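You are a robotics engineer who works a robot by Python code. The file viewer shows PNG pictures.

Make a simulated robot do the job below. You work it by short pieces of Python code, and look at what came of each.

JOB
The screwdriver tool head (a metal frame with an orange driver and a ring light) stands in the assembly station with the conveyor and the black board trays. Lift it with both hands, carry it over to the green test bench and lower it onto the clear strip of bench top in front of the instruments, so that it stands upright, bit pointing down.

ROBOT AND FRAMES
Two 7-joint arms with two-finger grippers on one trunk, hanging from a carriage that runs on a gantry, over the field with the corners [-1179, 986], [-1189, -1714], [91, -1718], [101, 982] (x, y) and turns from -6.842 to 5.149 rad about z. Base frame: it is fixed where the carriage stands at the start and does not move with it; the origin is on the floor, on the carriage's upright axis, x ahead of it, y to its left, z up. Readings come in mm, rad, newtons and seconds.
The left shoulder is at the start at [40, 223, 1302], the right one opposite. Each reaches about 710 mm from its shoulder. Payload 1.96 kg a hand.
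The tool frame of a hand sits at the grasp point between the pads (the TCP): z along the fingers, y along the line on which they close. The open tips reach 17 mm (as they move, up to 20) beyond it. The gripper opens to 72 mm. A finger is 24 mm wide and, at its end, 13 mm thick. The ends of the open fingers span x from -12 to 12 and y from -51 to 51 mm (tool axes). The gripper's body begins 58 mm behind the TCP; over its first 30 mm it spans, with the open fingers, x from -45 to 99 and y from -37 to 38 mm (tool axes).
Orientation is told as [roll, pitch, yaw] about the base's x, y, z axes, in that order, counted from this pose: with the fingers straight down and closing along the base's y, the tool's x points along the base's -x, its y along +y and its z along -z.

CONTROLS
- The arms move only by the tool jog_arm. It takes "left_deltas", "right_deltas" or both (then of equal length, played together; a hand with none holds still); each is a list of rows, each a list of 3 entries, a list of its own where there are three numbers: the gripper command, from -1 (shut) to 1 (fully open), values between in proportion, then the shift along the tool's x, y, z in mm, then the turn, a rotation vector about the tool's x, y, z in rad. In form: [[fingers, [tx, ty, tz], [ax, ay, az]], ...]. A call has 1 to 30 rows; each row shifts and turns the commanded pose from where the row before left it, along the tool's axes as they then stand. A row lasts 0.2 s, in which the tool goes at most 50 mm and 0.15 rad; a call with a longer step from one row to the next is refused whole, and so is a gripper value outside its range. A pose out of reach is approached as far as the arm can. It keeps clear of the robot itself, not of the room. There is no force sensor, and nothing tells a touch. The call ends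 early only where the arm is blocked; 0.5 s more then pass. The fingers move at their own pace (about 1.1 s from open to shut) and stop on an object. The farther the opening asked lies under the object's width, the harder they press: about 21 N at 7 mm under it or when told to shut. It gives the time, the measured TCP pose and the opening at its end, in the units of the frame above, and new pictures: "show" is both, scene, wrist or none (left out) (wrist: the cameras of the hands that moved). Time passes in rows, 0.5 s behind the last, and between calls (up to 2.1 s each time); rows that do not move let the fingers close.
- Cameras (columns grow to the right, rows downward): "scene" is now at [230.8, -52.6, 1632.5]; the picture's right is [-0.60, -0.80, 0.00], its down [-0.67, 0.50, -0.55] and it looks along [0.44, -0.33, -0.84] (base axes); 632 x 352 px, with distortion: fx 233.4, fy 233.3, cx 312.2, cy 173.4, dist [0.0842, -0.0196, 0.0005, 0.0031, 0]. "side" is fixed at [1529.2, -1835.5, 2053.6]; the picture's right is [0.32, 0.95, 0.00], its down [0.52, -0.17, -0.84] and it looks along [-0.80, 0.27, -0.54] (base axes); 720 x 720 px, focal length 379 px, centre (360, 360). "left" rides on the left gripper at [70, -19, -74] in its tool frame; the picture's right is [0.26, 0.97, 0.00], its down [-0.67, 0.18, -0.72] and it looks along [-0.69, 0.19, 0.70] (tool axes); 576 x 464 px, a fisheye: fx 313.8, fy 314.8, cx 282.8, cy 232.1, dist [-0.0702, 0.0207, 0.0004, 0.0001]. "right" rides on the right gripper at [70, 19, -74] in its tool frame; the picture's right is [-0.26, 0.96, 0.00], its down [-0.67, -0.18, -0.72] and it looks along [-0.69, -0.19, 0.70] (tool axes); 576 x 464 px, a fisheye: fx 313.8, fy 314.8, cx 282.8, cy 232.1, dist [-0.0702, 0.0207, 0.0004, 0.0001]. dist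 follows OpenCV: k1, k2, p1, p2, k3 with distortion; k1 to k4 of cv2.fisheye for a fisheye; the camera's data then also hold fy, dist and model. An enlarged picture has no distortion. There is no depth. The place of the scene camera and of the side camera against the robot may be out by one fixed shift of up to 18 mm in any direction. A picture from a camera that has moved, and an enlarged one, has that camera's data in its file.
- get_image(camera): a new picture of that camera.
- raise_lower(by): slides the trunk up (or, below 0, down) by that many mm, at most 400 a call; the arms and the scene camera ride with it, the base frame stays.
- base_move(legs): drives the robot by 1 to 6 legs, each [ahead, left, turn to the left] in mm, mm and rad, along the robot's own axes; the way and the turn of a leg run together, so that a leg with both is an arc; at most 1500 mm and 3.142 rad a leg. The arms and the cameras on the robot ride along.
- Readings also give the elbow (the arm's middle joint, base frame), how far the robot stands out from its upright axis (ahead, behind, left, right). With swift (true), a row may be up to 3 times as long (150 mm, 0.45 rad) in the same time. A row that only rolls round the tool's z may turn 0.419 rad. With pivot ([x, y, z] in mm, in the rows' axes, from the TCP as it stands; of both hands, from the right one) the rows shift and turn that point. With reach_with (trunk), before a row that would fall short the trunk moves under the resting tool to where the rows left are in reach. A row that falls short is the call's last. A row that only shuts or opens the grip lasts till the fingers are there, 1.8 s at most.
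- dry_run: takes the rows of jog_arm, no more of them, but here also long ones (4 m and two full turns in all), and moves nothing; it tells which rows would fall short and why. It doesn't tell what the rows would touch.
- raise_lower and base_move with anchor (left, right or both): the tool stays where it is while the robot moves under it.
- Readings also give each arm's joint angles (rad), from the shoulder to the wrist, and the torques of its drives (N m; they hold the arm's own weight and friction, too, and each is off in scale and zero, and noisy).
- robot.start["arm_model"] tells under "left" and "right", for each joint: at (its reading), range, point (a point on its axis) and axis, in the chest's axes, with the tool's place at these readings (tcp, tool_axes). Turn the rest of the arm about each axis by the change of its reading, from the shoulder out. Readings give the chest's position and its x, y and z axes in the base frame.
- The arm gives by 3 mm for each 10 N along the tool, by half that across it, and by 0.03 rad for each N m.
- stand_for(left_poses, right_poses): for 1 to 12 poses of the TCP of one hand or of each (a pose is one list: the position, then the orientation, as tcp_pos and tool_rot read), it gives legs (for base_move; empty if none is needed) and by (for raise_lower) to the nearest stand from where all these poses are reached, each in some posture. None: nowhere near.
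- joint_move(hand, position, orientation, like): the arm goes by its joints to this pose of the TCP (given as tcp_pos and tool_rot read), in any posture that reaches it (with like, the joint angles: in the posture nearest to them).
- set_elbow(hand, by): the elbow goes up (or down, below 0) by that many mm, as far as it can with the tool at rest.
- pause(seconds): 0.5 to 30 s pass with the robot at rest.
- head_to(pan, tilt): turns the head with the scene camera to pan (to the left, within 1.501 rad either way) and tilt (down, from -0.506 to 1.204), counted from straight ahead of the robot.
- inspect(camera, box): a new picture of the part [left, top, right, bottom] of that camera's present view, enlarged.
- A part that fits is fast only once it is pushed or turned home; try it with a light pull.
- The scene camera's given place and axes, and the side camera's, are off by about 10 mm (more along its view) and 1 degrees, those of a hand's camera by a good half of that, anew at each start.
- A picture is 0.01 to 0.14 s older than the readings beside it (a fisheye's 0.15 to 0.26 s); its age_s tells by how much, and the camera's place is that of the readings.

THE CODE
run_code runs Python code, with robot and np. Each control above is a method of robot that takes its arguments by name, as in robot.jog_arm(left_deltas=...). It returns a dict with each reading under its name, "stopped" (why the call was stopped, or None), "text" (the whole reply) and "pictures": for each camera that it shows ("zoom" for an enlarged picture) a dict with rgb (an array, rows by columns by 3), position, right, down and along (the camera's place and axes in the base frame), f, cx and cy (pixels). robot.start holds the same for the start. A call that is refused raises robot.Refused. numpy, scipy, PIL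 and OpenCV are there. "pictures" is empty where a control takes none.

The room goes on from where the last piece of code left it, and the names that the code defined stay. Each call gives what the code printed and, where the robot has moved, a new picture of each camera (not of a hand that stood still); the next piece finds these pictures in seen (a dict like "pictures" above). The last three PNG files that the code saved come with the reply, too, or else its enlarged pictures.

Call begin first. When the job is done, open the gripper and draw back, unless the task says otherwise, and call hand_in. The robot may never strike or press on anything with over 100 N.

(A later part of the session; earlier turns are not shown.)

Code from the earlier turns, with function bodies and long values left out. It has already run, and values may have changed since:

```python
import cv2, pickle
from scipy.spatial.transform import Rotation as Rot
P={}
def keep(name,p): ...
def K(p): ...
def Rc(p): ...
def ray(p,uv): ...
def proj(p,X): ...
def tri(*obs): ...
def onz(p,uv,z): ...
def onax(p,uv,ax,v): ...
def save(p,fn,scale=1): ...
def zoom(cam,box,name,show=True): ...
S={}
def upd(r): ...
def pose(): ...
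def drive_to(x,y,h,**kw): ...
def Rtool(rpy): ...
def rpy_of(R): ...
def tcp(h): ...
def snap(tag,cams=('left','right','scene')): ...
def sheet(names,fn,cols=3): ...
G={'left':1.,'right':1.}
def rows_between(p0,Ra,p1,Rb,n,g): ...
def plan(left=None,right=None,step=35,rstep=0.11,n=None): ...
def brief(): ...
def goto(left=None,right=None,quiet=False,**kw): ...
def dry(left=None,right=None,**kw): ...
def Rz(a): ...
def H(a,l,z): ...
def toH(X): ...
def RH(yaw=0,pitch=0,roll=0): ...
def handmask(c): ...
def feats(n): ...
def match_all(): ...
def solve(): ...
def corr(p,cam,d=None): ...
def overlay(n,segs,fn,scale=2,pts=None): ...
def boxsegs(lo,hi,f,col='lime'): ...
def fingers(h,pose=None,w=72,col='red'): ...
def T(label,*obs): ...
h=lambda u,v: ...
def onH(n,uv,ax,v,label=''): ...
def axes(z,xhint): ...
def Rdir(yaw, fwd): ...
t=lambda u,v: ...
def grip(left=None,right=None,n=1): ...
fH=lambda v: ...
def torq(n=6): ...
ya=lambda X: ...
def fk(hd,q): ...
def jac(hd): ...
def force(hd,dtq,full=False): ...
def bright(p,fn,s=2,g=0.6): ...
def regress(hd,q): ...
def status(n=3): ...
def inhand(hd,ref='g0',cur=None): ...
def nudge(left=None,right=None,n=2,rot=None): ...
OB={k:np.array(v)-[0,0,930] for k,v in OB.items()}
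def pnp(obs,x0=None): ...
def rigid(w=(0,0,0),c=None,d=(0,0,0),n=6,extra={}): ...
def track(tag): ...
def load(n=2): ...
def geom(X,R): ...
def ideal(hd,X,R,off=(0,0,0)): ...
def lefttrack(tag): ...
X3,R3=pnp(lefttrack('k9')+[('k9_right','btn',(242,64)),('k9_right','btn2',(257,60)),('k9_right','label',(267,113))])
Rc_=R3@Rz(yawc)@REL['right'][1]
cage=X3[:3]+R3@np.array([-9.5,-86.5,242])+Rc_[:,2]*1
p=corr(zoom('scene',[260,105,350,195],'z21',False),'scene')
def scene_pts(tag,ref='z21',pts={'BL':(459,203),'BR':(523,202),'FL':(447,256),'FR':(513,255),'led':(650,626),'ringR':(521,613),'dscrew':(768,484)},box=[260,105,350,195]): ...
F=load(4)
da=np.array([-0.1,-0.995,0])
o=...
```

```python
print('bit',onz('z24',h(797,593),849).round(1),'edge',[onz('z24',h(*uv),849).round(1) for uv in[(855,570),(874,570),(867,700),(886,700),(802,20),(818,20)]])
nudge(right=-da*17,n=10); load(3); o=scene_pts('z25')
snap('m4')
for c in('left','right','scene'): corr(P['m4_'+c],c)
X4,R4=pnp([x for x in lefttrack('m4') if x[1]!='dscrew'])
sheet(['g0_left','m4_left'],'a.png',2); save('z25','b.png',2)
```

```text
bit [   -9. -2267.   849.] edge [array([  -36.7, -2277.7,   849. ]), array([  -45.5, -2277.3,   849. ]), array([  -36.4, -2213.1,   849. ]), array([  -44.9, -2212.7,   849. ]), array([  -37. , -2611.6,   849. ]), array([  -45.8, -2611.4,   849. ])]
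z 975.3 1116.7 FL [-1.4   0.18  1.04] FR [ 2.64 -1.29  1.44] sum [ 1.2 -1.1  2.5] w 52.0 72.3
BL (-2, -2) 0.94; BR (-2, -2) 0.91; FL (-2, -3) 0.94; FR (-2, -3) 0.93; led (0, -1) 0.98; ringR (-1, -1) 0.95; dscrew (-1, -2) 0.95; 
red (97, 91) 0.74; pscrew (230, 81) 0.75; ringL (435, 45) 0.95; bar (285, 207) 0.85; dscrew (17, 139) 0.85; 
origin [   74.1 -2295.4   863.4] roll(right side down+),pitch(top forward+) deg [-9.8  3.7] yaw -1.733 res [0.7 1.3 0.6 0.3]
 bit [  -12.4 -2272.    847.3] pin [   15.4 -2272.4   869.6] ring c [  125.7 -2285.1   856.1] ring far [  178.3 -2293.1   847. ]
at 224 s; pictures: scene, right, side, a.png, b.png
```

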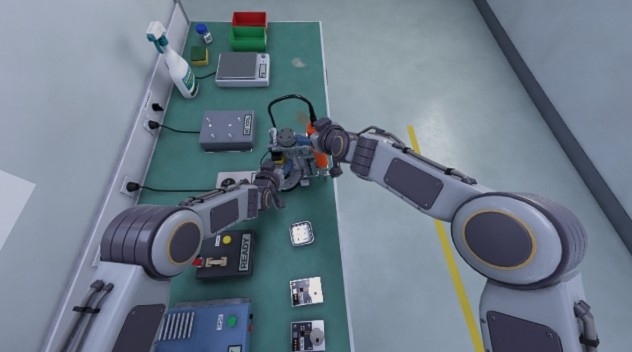

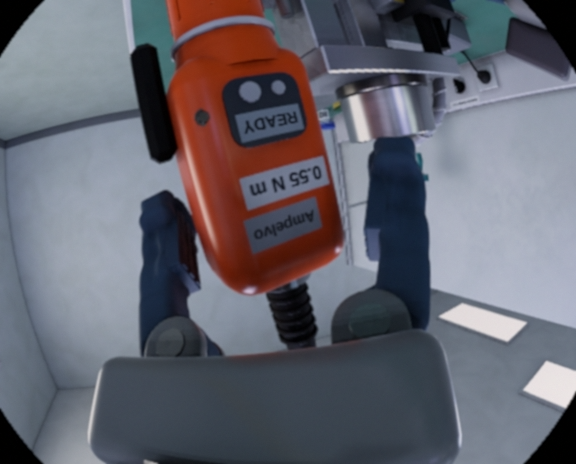

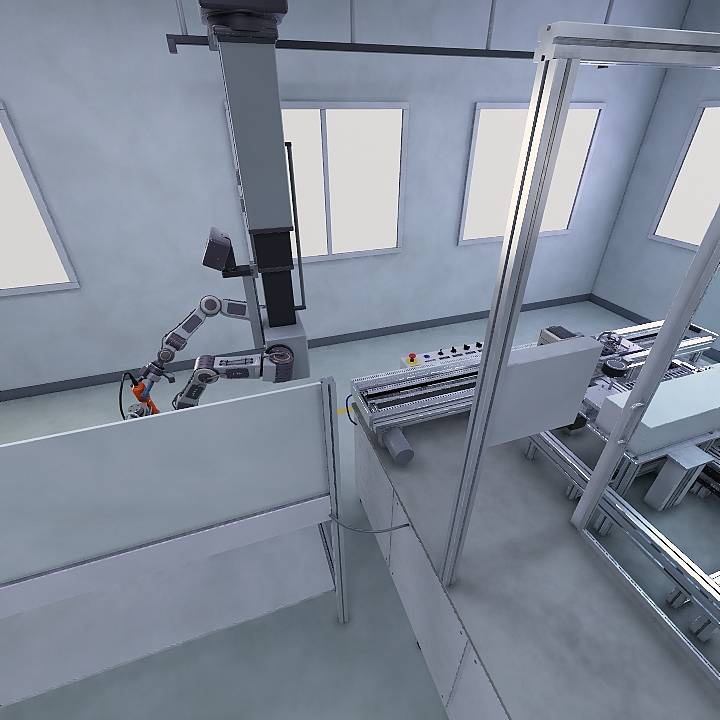

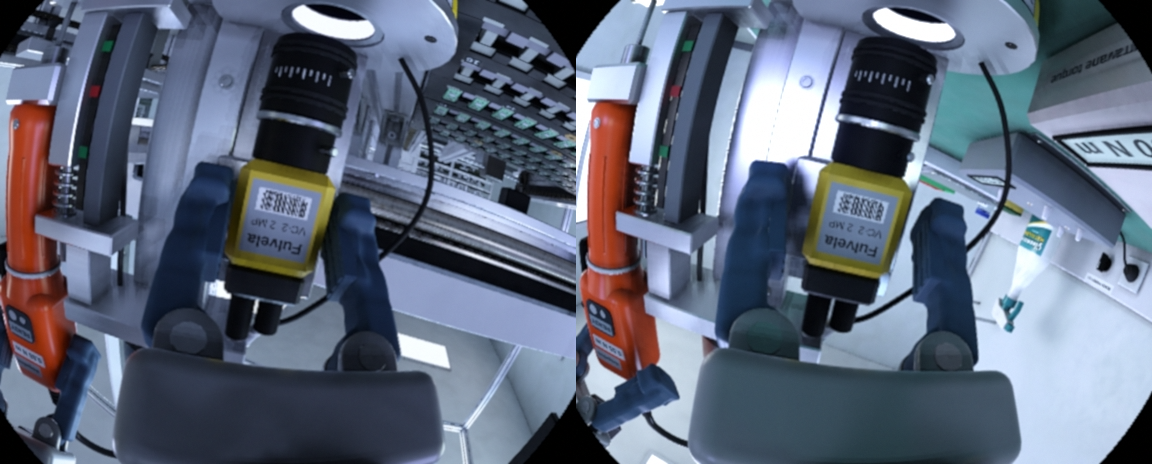

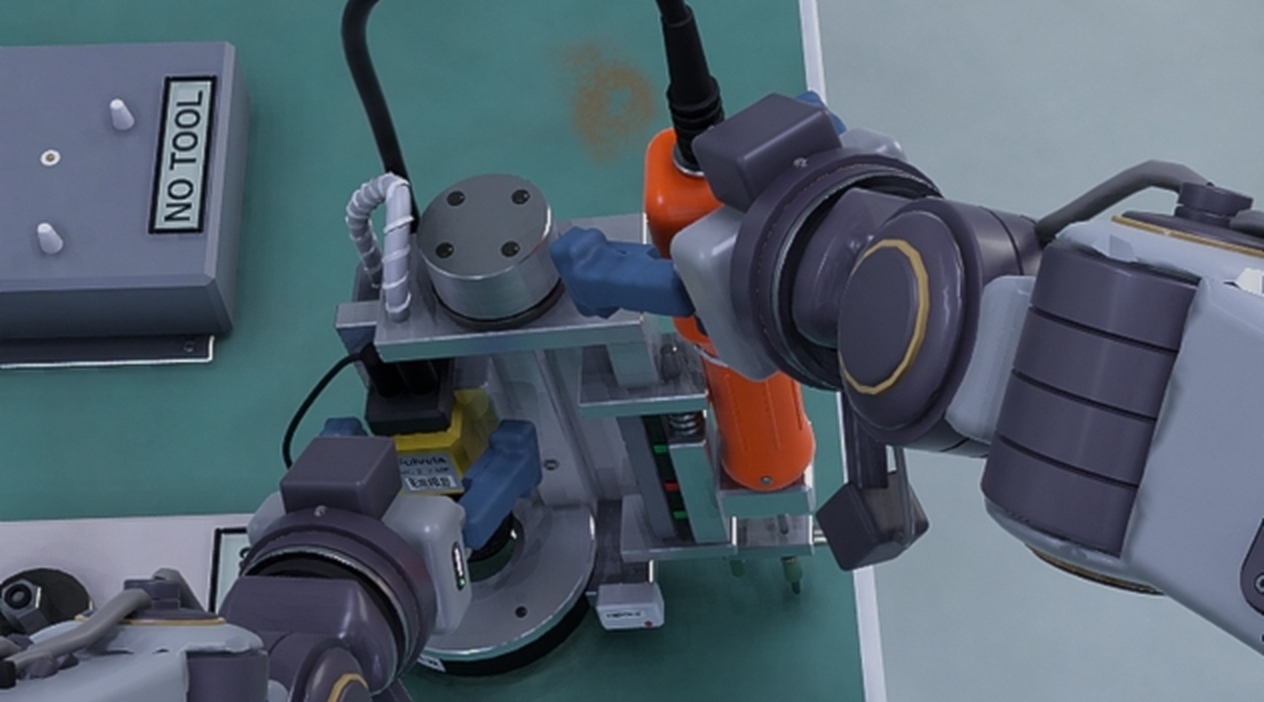

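```python
G['left']=0.3
goto(ideal('left',X4,R4,(0,0,-1)),n=3,quiet=True); load()
grip(left=0.1); grip(left=-1,n=2); load()
snap('m5',['left']); corr(P['m5_left'],'left'); X5,R5=pnp([x for x in lefttrack('m5') if x[1]!='dscrew'])
if 35<S['left_width']<38.5:
    p,R=tcp('right')
    goto(right=(p-R[:,2]*65+R[:,1]*-0.5,R),step=8,quiet=True); load()
    pr,Rr_=ideal('right',X5,R5,(1,0,0))
    goto(right=(pr-Rr_[:,2]*60,Rr_),rstep=0.07,quiet=True); load()
    snap('m6')
    for c in('left','right','scene'): corr(P['m6_'+c],c)
    sheet(['g0_left','m6_left','f1_right','m6_right'],'a.png',2)
```

```text
left err [2.3 0.7 1.6] 0.006
z 978.7 1116.7 FL [-2.05  0.35  1.56] FR [ 2.66 -1.14  1.18] sum [ 0.6 -0.8  2.7] w 46.9 72.3
widths 39.9 72.3
widths 36.8 72.3
z 978.8 1116.4 FL [-2.04 -1.43  0.77] FR [ 2.73 -0.33  0.31] sum [ 0.7 -1.8  1.1] w 36.8 72.3
red (94, 90) 0.81; pscrew (228, 78) 0.86; ringL (433, 35) 0.95; bar (284, 202) 0.8; dscrew (15, 139) 0.86; 
origin [   75.7 -2296.6   861.8] roll(right side down+),pitch(top forward+) deg [-10.    3.9] yaw -1.733 res [0.8 1.5 0.6 0.4]
 bit [  -10.8 -2273.2   846.1] pin [   17.1 -2273.6   868.3] ring c [  127.3 -2286.2   854.4] ring far [  179.9 -2294.2   845.1]
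right err [-1.  -1.3 -1.8] 0.002
z 978.7 1154.5 FL [ 1.98 -3.14 -0.08] FR [-0.84 -0.2   1.44] sum [ 1.1 -3.3  1.4] w 36.8 71.5
right err [-0.7  0.6  0.6] 0.008
z 978.7 1144.0 FL [ 1.18 -2.99  0.36] FR [-0.83  0.26  1.02] sum [ 0.4 -2.7  1.4] w 36.8 71.5
at 235 s; pictures: scene, right, left, side, a.png
```

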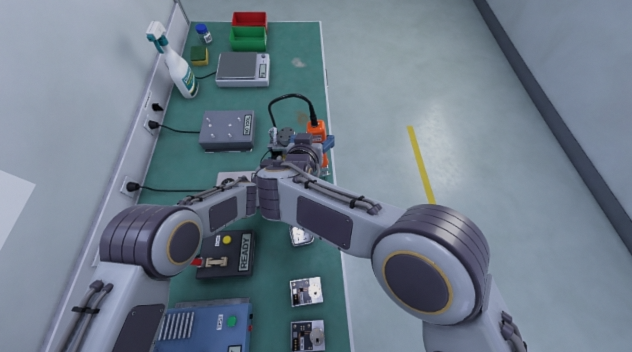

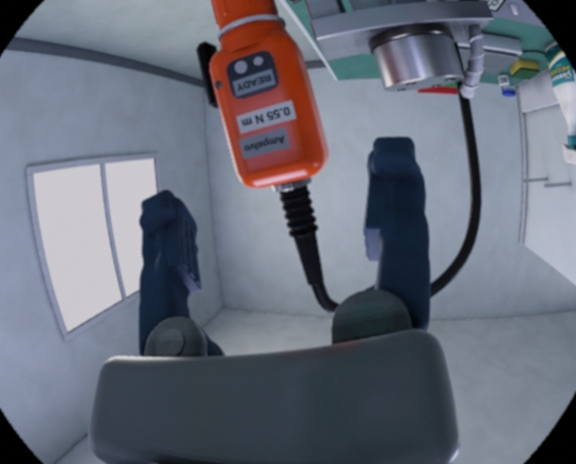

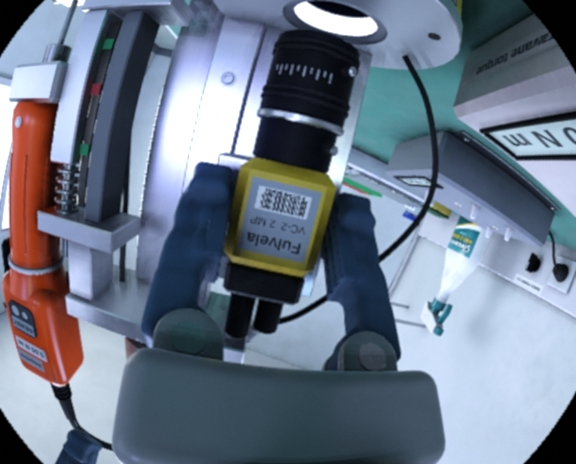

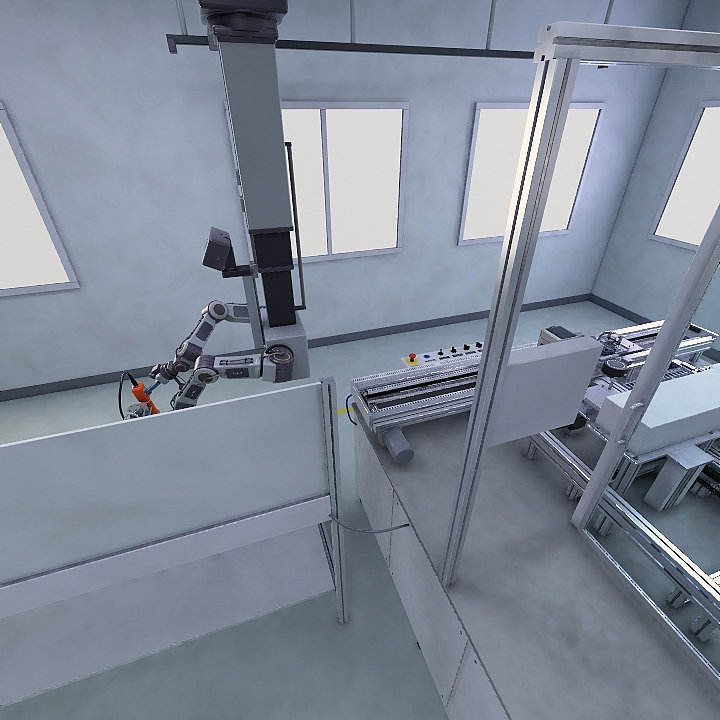

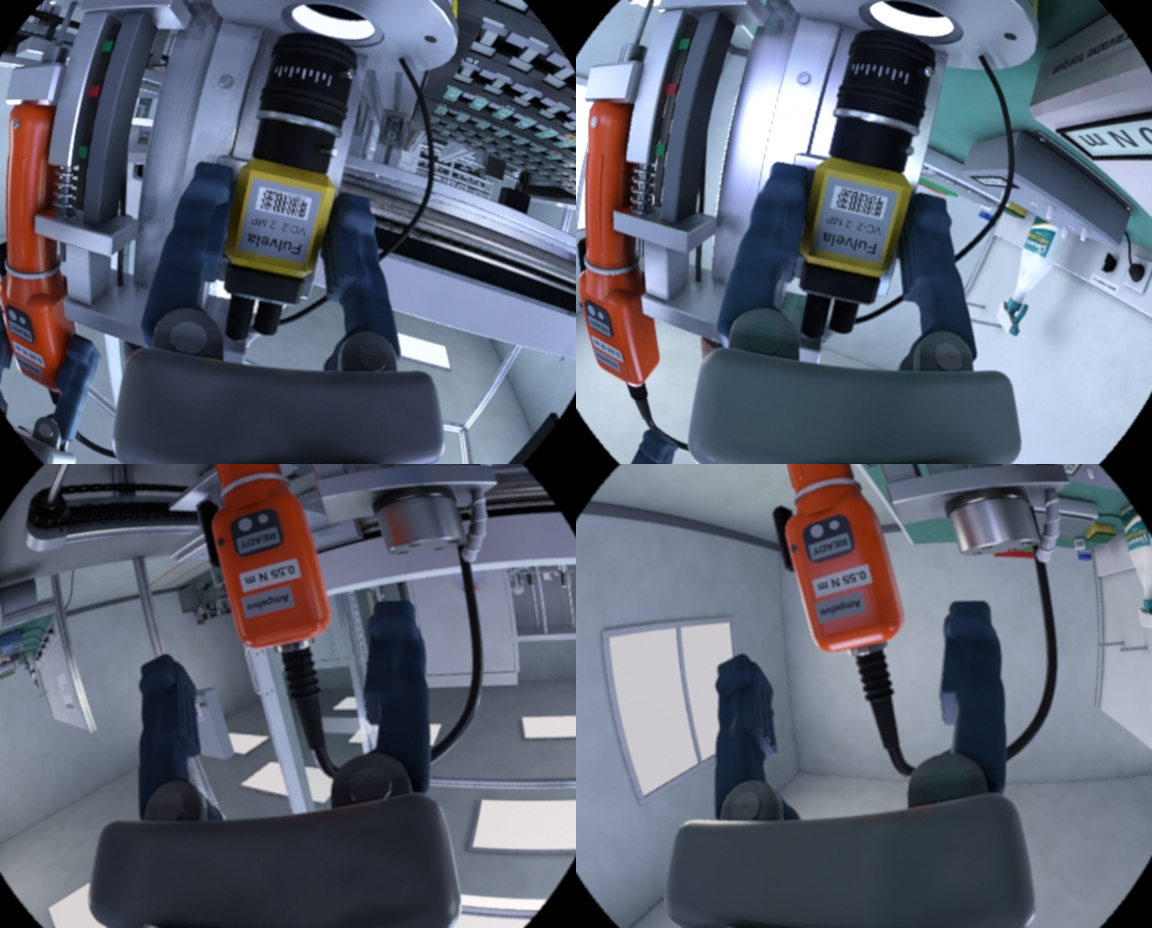

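```python
X5,R5=pnp([x for x in lefttrack('m6') if x[1]!='dscrew']+[('m6_right','btn',(241,67)),('m6_right','btn2',(258,61)),('m6_right','label',(266,117))])
goto(right=ideal('right',X5,R5,(2,-1,0)),step=8,quiet=True); load()
grip(right=0.6,n=2); load(); grip(right=0.45); grip(right=-1,n=2); status(2)
TRK={'left':{'red':(94,91),'pscrew':(226,80),'ringL':(431,39),'bar':(284,204)},'right':{'btn':(226,117),'btn2':(254,108),'label':(266,200)}}; TREF='g0'
X6,R6=track('n0')
```

```text
red (94, 89) 0.8; pscrew (228, 77) 0.82; ringL (434, 36) 0.96; bar (284, 202) 0.81; dscrew (18, 121) 0.85; 
origin [   73.5 -2295.3   861.7] roll(right side down+),pitch(top forward+) deg [-9.8  5.4] yaw -1.733 res [0.8 1.6 0.6 0.4 0.6 0.4 0.1]
 bit [  -12.9 -2271.5   846. ] pin [   14.8 -2272.5   868.3] ring c [  125.1 -2284.8   854.9] ring far [  177.8 -2292.5   845.8]
right err [-1.   0.4  0.1] 0.003
z 978.7 1111.4 FL [ 1.25 -3.07  0.03] FR [0.16 0.09 0.06] sum [ 1.4 -3.   0.1] w 36.8 71.5
widths 36.8 57.5
z 978.6 1111.6 FL [ 2.7  -3.44 -0.18] FR [-1.1   1.41 -0.27] sum [ 1.6 -2.  -0.4] w 36.8 58.1
widths 36.8 54.1
widths 36.8 53.7
left [145.4, -2279.7, 978.2] H [  635.9 -1982.    978.2] rot [-0.319, -0.981, -1.476] w 36.8 F [ 1.35 -5.05  0.03] full [ 1.57 -1.67 -1.07 -0.73 -0.18 -0.74] tq [22.4  2.  -0.6 -5.4  0.8  1.1 -0.1]
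right [25.8, -2294.7, 1111.3] H [  537.8 -2052.   1111.3] rot [-0.3, -0.949, -1.487] w 53.2 F [-0.07  2.17 -0.44] full [ 1.07  4.07 -2.07 -0.37 -0.21 -0.46] tq [18.6  3.5  0.6 -5.2  0.4  1.   0. ]
sumF [ 1.28 -2.88 -0.41] chest [81.3, -1689.0, 1270.6]
red (94, 88) 0.86; pscrew (229, 76) 0.85; ringL (435, 38) 0.96; bar (284, 202) 0.94; btn (222, 111) 0.98; btn2 (251, 102) 0.95; label (263, 199) 0.93; 
origin [   74.  -2294.9   861.7] roll(right side down+),pitch(top forward+) deg [-9.5  5. ] yaw -1.743 res [1.2 1.5 0.7 0.5 0.2 0.2 0.5]
 bit [  -12.  -2270.3   845.3] pin [   15.6 -2271.4   867.8] ring c [  125.8 -2285.    855. ] ring far [  178.4 -2293.4   846.1]
at 243 s; pictures: scene, right, side
```

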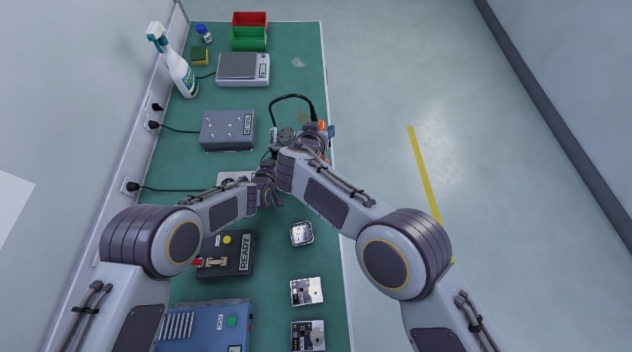

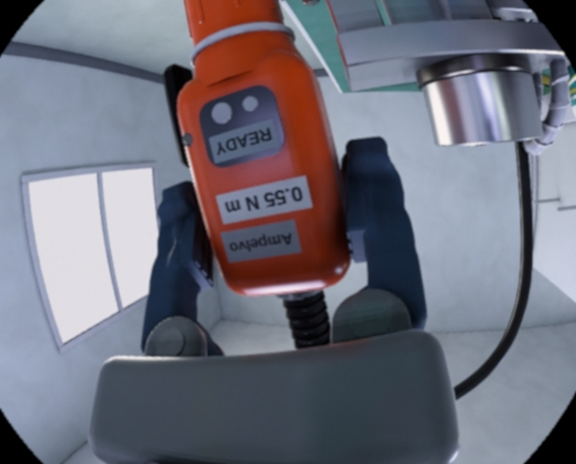

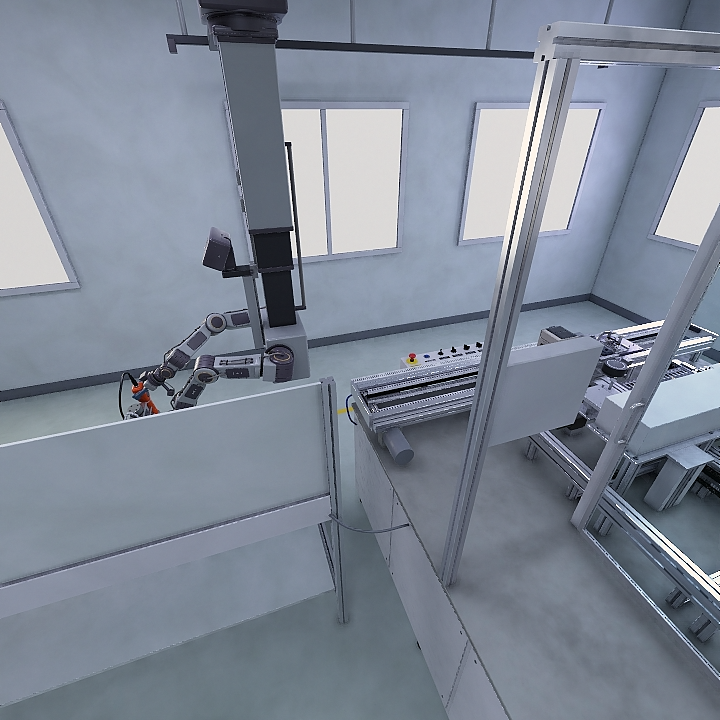

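```python
def place(X,R,bit_to,yaw,pitch=0.,roll=0.,n=12,extra={}):
    bit=X[:3]+R@OB['bit']; Rt=Rz(yaw)@Rot.from_euler('xy',[roll,pitch]).as_matrix()
    w=Rot.from_matrix(Rt@R.T).as_rotvec()
    return rigid(w=w,c=bit,d=np.array(bit_to)-bit,n=n,extra=extra)
nudge([0,0,9],[0,0,9],n=4); load()
X6,R6=track('n1')
place(X6,R6,[-58,-2305,858],-1.56,pitch=0.0,n=20,extra={'right':(-1,0,1)}); status(2)
X7,R7=track('n2')
p=corr(zoom('scene',[270,100,380,210],'z26',False),'scene'); save(p,'b.png',2)
```

```text
z 986.0 1116.5 FL [ -0.87  -2.16 -13.75] FR [  1.04   1.03 -11.35] sum [  0.2  -1.1 -25.1] w 36.8 53.2
red (94, 86) 0.86; pscrew (229, 75) 0.74; ringL (437, 38) 0.96; bar (284, 203) 0.96; btn (221, 111) 0.97; btn2 (251, 102) 0.9; label (263, 199) 0.94; 
origin [   75.  -2291.3   868.3] roll(right side down+),pitch(top forward+) deg [-9.4  5.8] yaw -1.754 res [0.6 1.5 0.7 0.5 0.4 0.  0.3]
 bit [  -10.7 -2265.6   851.9] pin [   16.8 -2267.3   874.5] ring c [  126.9 -2281.9   862. ] ring far [  179.5 -2290.7   853.3]
left [73.3, -2272.0, 1015.2] H [  568.8 -2009.5  1015.2] rot [-0.017, -1.094, -1.561] w 36.3 F [  0.01  -6.28 -11.57] full [ -2.58  -3.53 -10.54  -0.39  -0.12  -0.61] tq [28.9  3.9 -0.  -9.3  1.1  3.1  0. ]
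right [-61.4, -2300.1, 1128.9] H [  463.7 -2098.2  1128.9] rot [-0.033, -1.076, -1.544] w 53.2 F [  2.39   4.63 -12.25] full [  6.12   8.76 -12.83  -0.4    0.45  -1.16] tq [25.6  3.6  4.  -7.2 -0.5  2.9 -0.2]
sumF [  2.4   -1.65 -23.82] chest [81.2, -1686.9, 1267.6]
red (89, 86) 0.89; pscrew (226, 72) 0.89; ringL (438, 36) 0.86; bar (285, 203) 0.87; btn (219, 111) 0.96; btn2 (249, 101) 0.97; label (263, 199) 0.92; 
origin [   26.5 -2305.1   891.6] roll(right side down+),pitch(top forward+) deg [-0.   1.4] yaw -1.579 res [1.3 1.1 0.8 0.7 0.3 0.4 1. ]
 bit [  -58.5 -2295.6   860.3] pin [  -35.  -2290.9   886.8] ring c [   76.6 -2287.5   892.1] ring far [  130.6 -2287.9   892.1]
at 250 s; pictures: scene, right, left, side, b.png
```

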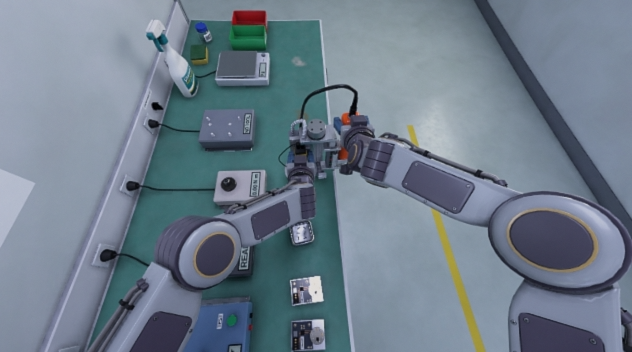

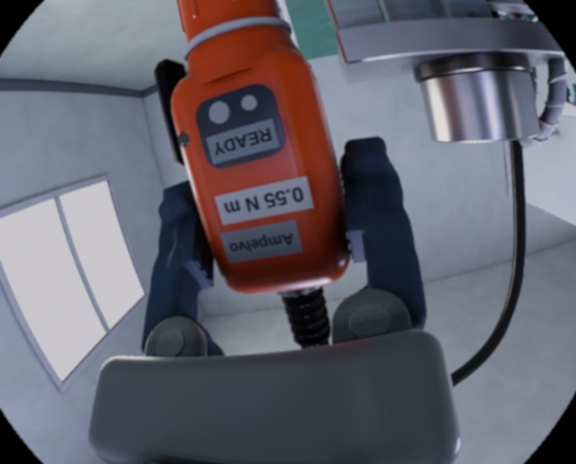

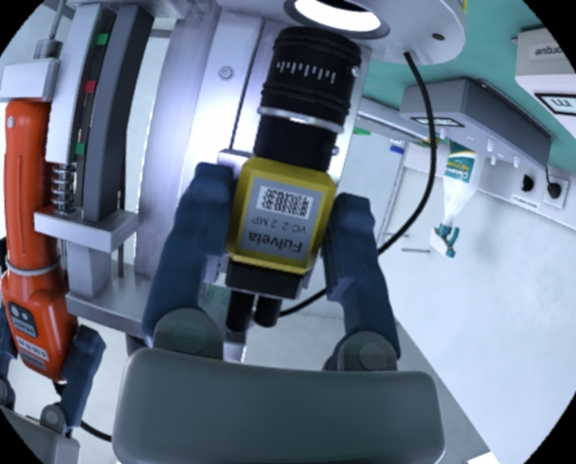

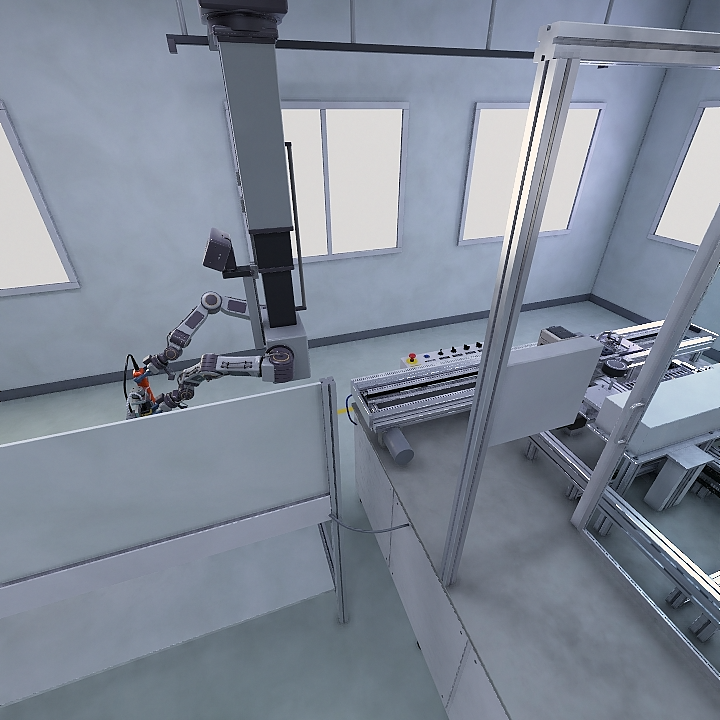

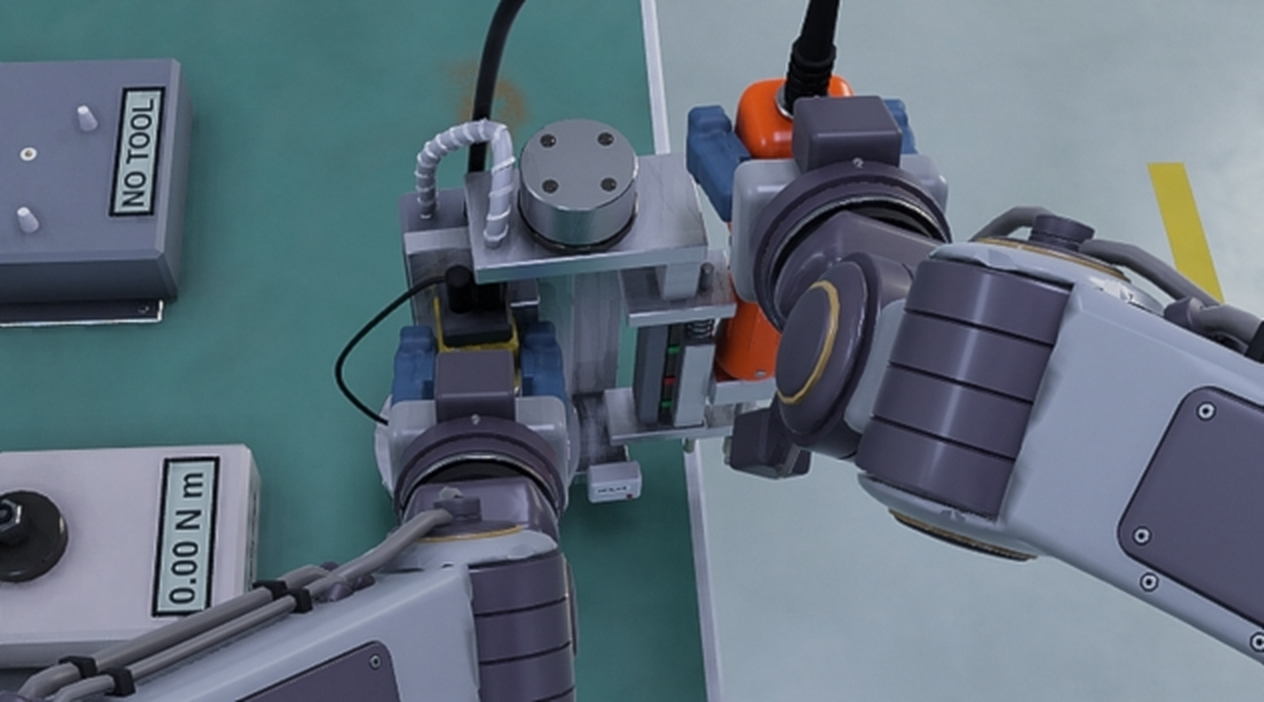

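```python
print('pin',onz('z26',h(688,449),887).round(1),'bit',onz('z26',h(727,461),861).round(1),'edge',onz('z26',h(701,480),849).round(1),onz('z26',h(686,480),849).round(1))
for dz in (-13,-14,-6,-3,-2,-2,-2):
    nudge([0,0,dz],[0,0,dz],n=5 if dz<-7 else 2); F=load()
    if (F[0]+F[1])[2]>-19.5: break
X8,R8=track('n3')
p=corr(zoom('scene',[285,130,365,200],'z27',False),'scene'); save(p,'b.png',2)
```

```text
pin [  -33.  -2285.6   887. ] bit [  -57.9 -2290.7   861. ] edge [  -44.  -2285.4   849. ] [  -35.5 -2285.7   849. ]
z 1000.8 1117.4 FL [  1.44  -6.77 -13.21] FR [  3.45   4.86 -12.24] sum [  4.9  -1.9 -25.5] w 36.3 53.2
z 987.0 1102.6 FL [  1.18  -6.8  -13.01] FR [  5.37   4.72 -13.13] sum [  6.6  -2.1 -26.1] w 36.3 52.4
z 980.5 1096.5 FL [  0.54  -8.04 -12.9 ] FR [  5.98   6.1  -13.16] sum [  6.5  -1.9 -26.1] w 36.3 52.4
z 977.0 1095.1 FL [  1.62  -7.39 -12.44] FR [  4.3    6.16 -13.67] sum [  5.9  -1.2 -26.1] w 36.3 52.4
z 976.8 1092.8 FL [  1.99  -8.05 -11.  ] FR [  4.28   6.17 -12.03] sum [  6.3  -1.9 -23. ] w 35.9 52.4
z 976.6 1093.1 FL [ 0.27 -7.75 -6.23] FR [ 2.56  5.65 -5.59] sum [  2.8  -2.1 -11.8] w 35.9 52.4
red (82, 85) 0.81; pscrew (223, 67) 0.71; ringL (440, 37) 0.85; bar (287, 203) 0.89; btn (217, 110) 0.94; btn2 (248, 100) 0.94; label (262, 199) 0.91; 
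origin [   20.7 -2299.2   851.6] roll(right side down+),pitch(top forward+) deg [-1.4  4.5] yaw -1.654 res [0.5 1.7 0.6 0.5 0.4 0.2 0.4]
 bit [  -63.9 -2281.9   822.9] pin [  -39.7 -2280.3   848.9] ring c [   72.  -2285.4   851.8] ring far [  125.8 -2289.7   850.5]
at 262 s; pictures: scene, right, left, side, b.png
```

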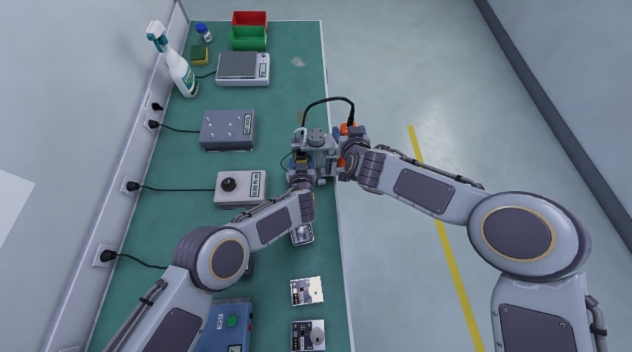

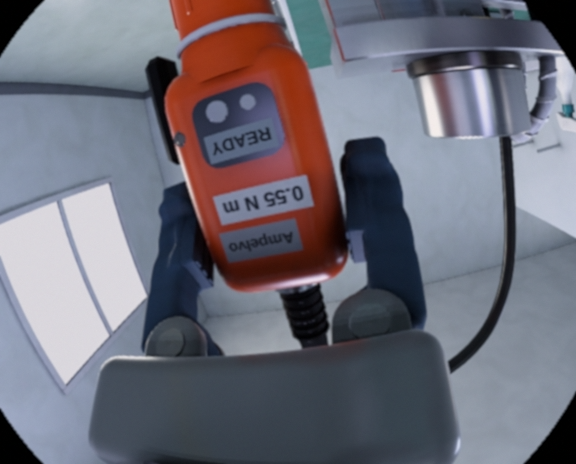

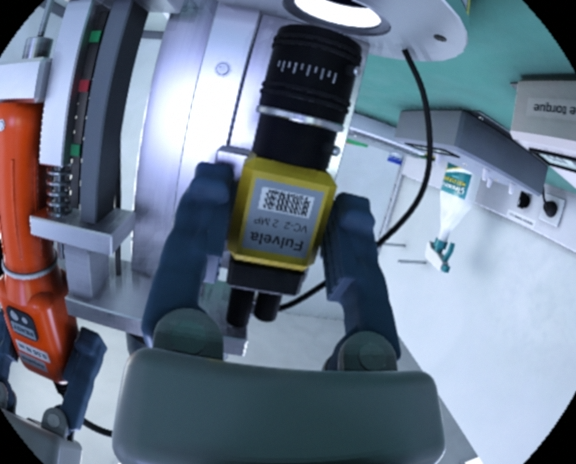

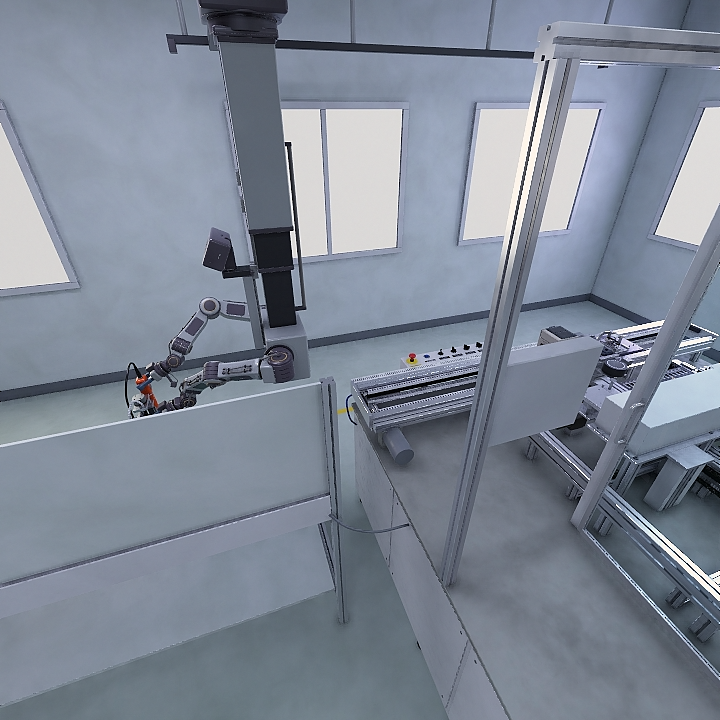

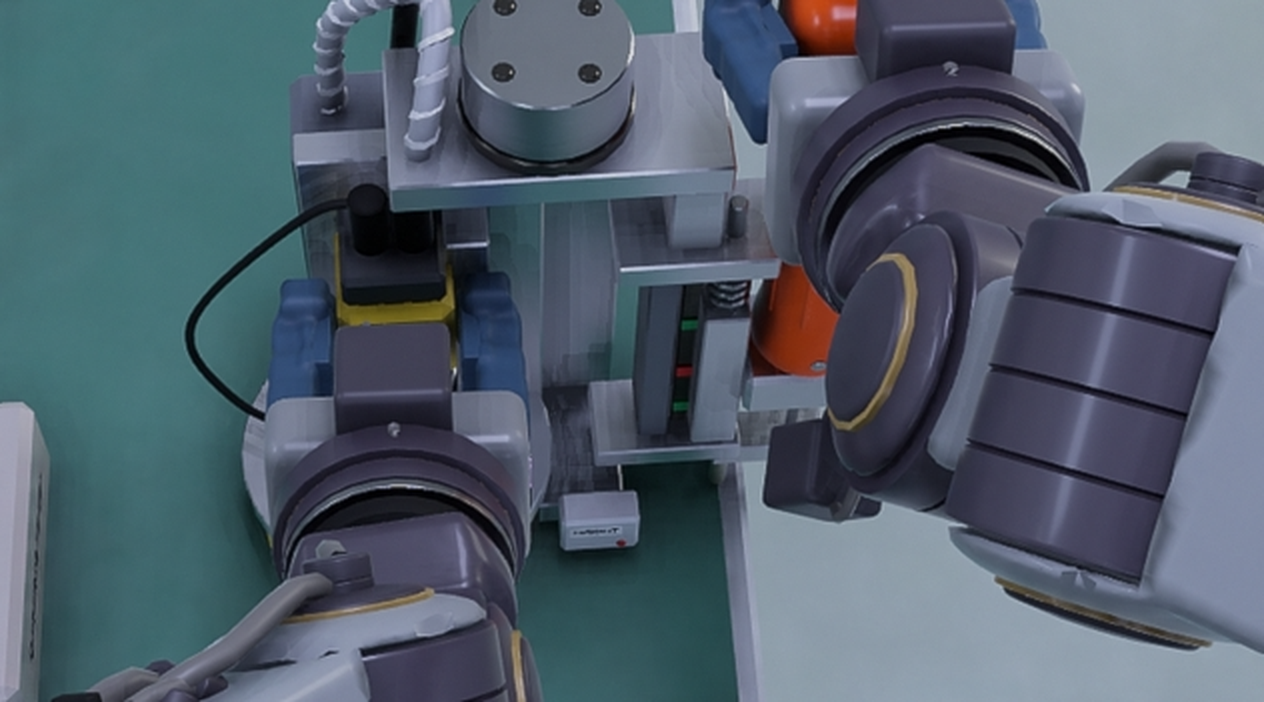

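```python
nudge([0,0,3],[0,0,3],n=2); load()
X8,R8=track('n4')
place(X8,R8,[-57.5,-2300,824.5],-1.60,pitch=np.radians(0.5),roll=np.radians(-1.0),n=10,extra={'right':(1.5,0,0)}); F=load()
X9,R9=track('n5')
p=corr(zoom('scene',[285,130,365,200],'z28',False),'scene'); save(p,'b.png',2)
```

```text
z 976.5 1093.5 FL [  1.52  -8.49 -10.79] FR [  4.73   6.53 -14.58] sum [  6.2  -2.  -25.4] w 35.9 52.4
red (81, 86) 0.8; pscrew (222, 67) 0.75; ringL (441, 38) 0.85; bar (287, 203) 0.89; btn (217, 110) 0.93; btn2 (248, 100) 0.92; label (262, 199) 0.91; 
origin [   24.1 -2299.6   853. ] roll(right side down+),pitch(top forward+) deg [-0.5  3.8] yaw -1.642 res [1.1 1.4 0.5 0.5 0.6 0.5 0.5]
 bit [  -60.2 -2283.6   822.7] pin [  -36.4 -2281.4   849.1] ring c [   75.3 -2285.2   853.7] ring far [  129.1 -2289.    853.3]
z 976.2 1097.1 FL [ -0.9   -4.44 -12.47] FR [  3.88   3.42 -11.58] sum [  3.  -1. -24.] w 35.9 52.4
red (80, 86) 0.81; pscrew (222, 66) 0.82; ringL (442, 37) 0.87; bar (287, 203) 0.87; btn (216, 110) 0.94; btn2 (248, 100) 0.96; label (262, 199) 0.91; 
origin [   26.6 -2306.6   852.9] roll(right side down+),pitch(top forward+) deg [-1.4  2. ] yaw -1.614 res [1.2 1.1 0.6 0.4 0.4 0.3 0.6]
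 bit [  -58.6 -2293.9   823.8] pin [  -34.4 -2290.2   849.7] ring c [   77.3 -2290.8   852.4] ring far [  131.3 -2293.    851. ]
at 268 s; pictures: scene, right, left, side, b.png
```

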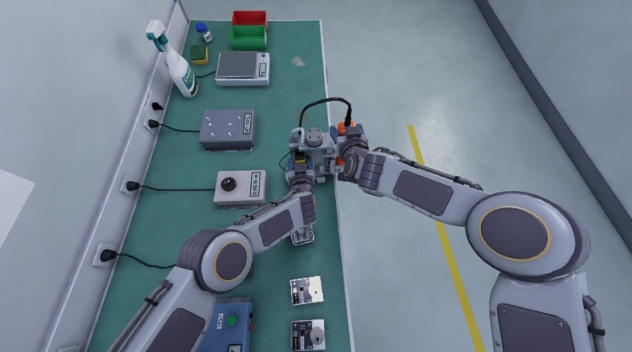

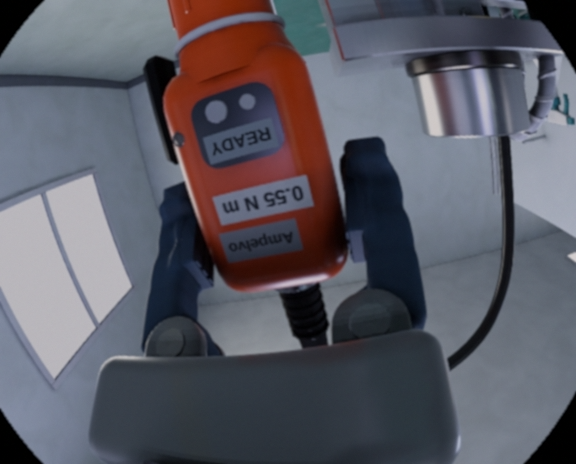

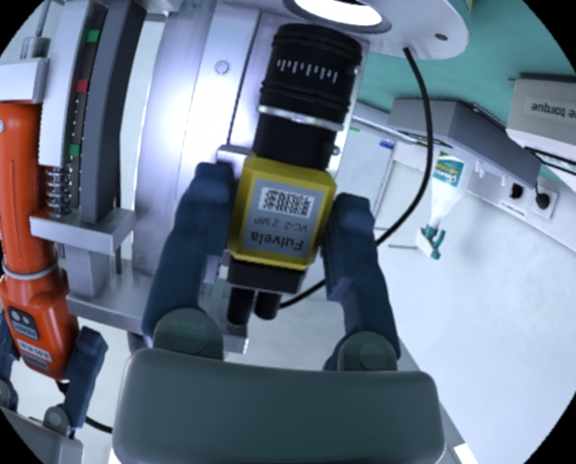

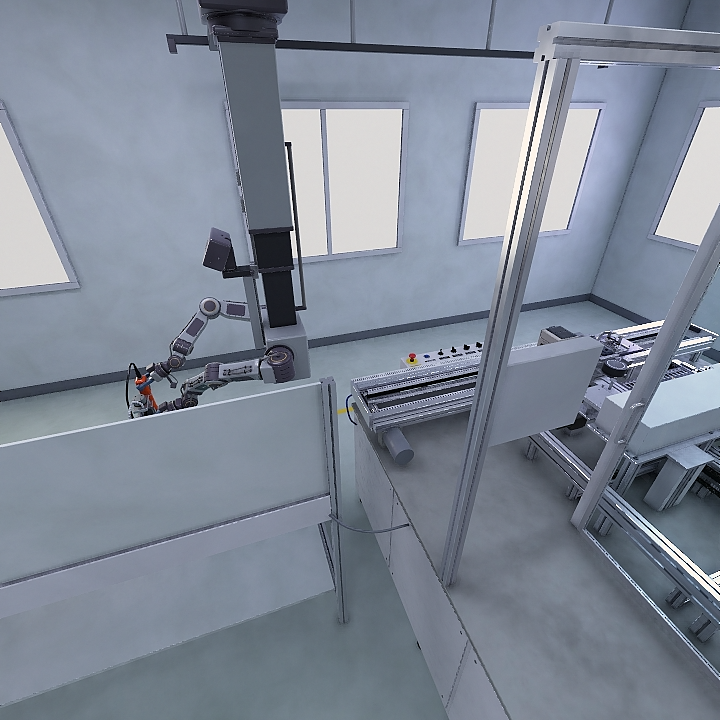

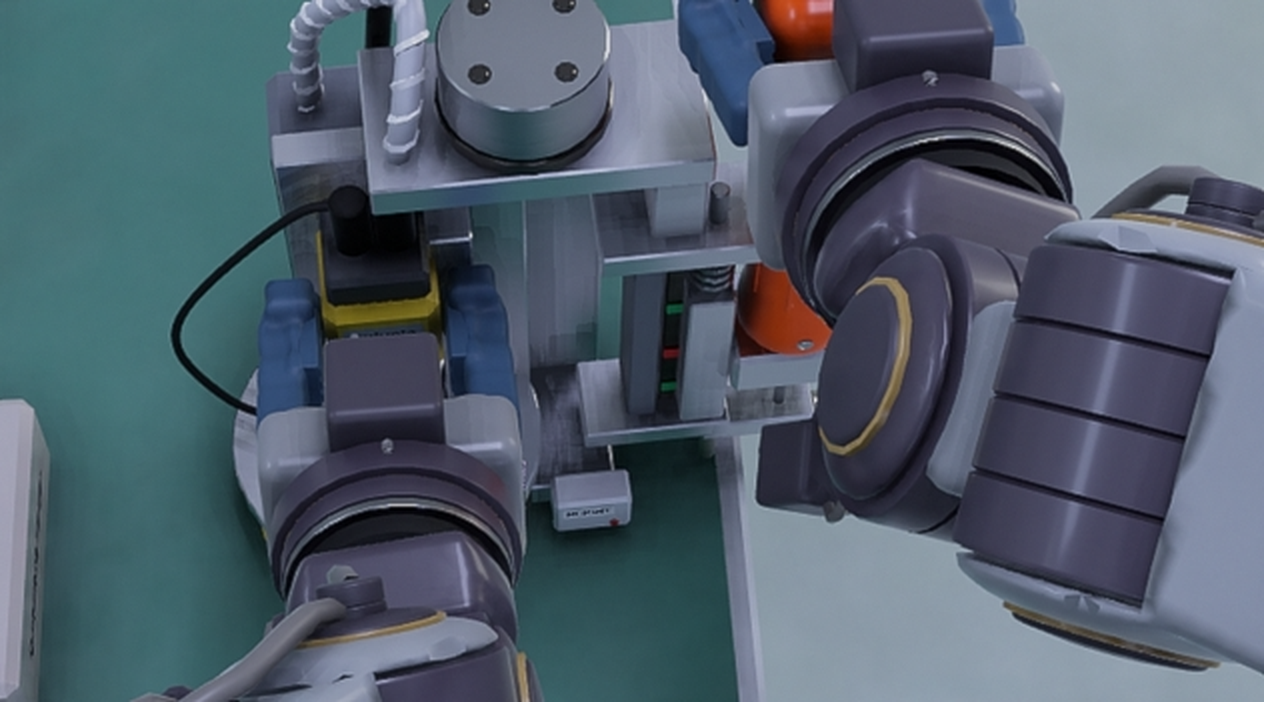

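```python
nudge([2.5,0,-0.5],[3.5,0,-0.5],n=3); F=load()
for k in range(5):
    s=(F[0]+F[1])[2]
    if s>-4: break
    nudge([0,0,-1.3 if F[0][2]<-3 else 0],[0.3,0,-1.3 if F[1][2]<-2 else 0],n=2); F=load()
X9,R9=track('n6')
p=corr(zoom('scene',[285,130,365,200],'z29',False),'scene'); save(p,'b.png',2)
```

```text
z 975.6 1095.2 FL [ -0.78  -6.08 -12.63] FR [  6.69   4.45 -12.34] sum [  5.9  -1.6 -25. ] w 35.9 52.4
z 972.8 1093.4 FL [ -1.53  -5.31 -12.34] FR [  6.14   3.84 -12.05] sum [  4.6  -1.5 -24.4] w 35.9 52.4
z 973.7 1094.2 FL [-0.09 -5.42 -8.48] FR [  5.76   4.   -10.03] sum [  5.7  -1.4 -18.5] w 35.9 52.4
z 972.5 1095.0 FL [-1.99 -4.31 -1.63] FR [ 1.76  2.8  -3.45] sum [-0.2 -1.5 -5.1] w 35.9 52.4
z 972.4 1095.0 FL [-2.94 -3.   -1.95] FR [1.62 1.64 0.32] sum [-1.3 -1.4 -1.6] w 35.9 52.4
red (78, 86) 0.77; pscrew (221, 64) 0.73; ringL (442, 35) 0.88; bar (287, 203) 0.73; btn (215, 110) 0.92; btn2 (247, 100) 0.93; label (262, 199) 0.89; 
origin [   28.1 -2306.    850.9] roll(right side down+),pitch(top forward+) deg [-2.5  2.7] yaw -1.626 res [0.4 1.8 0.6 0.2 0.6 0.5 0.2]
 bit [  -57.5 -2292.    823.6] pin [  -32.8 -2288.9   849.1] ring c [   79.  -2290.7   849.6] ring far [  132.9 -2293.6   847.2]
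at 276 s; pictures: scene, right, left, side, b.png
```

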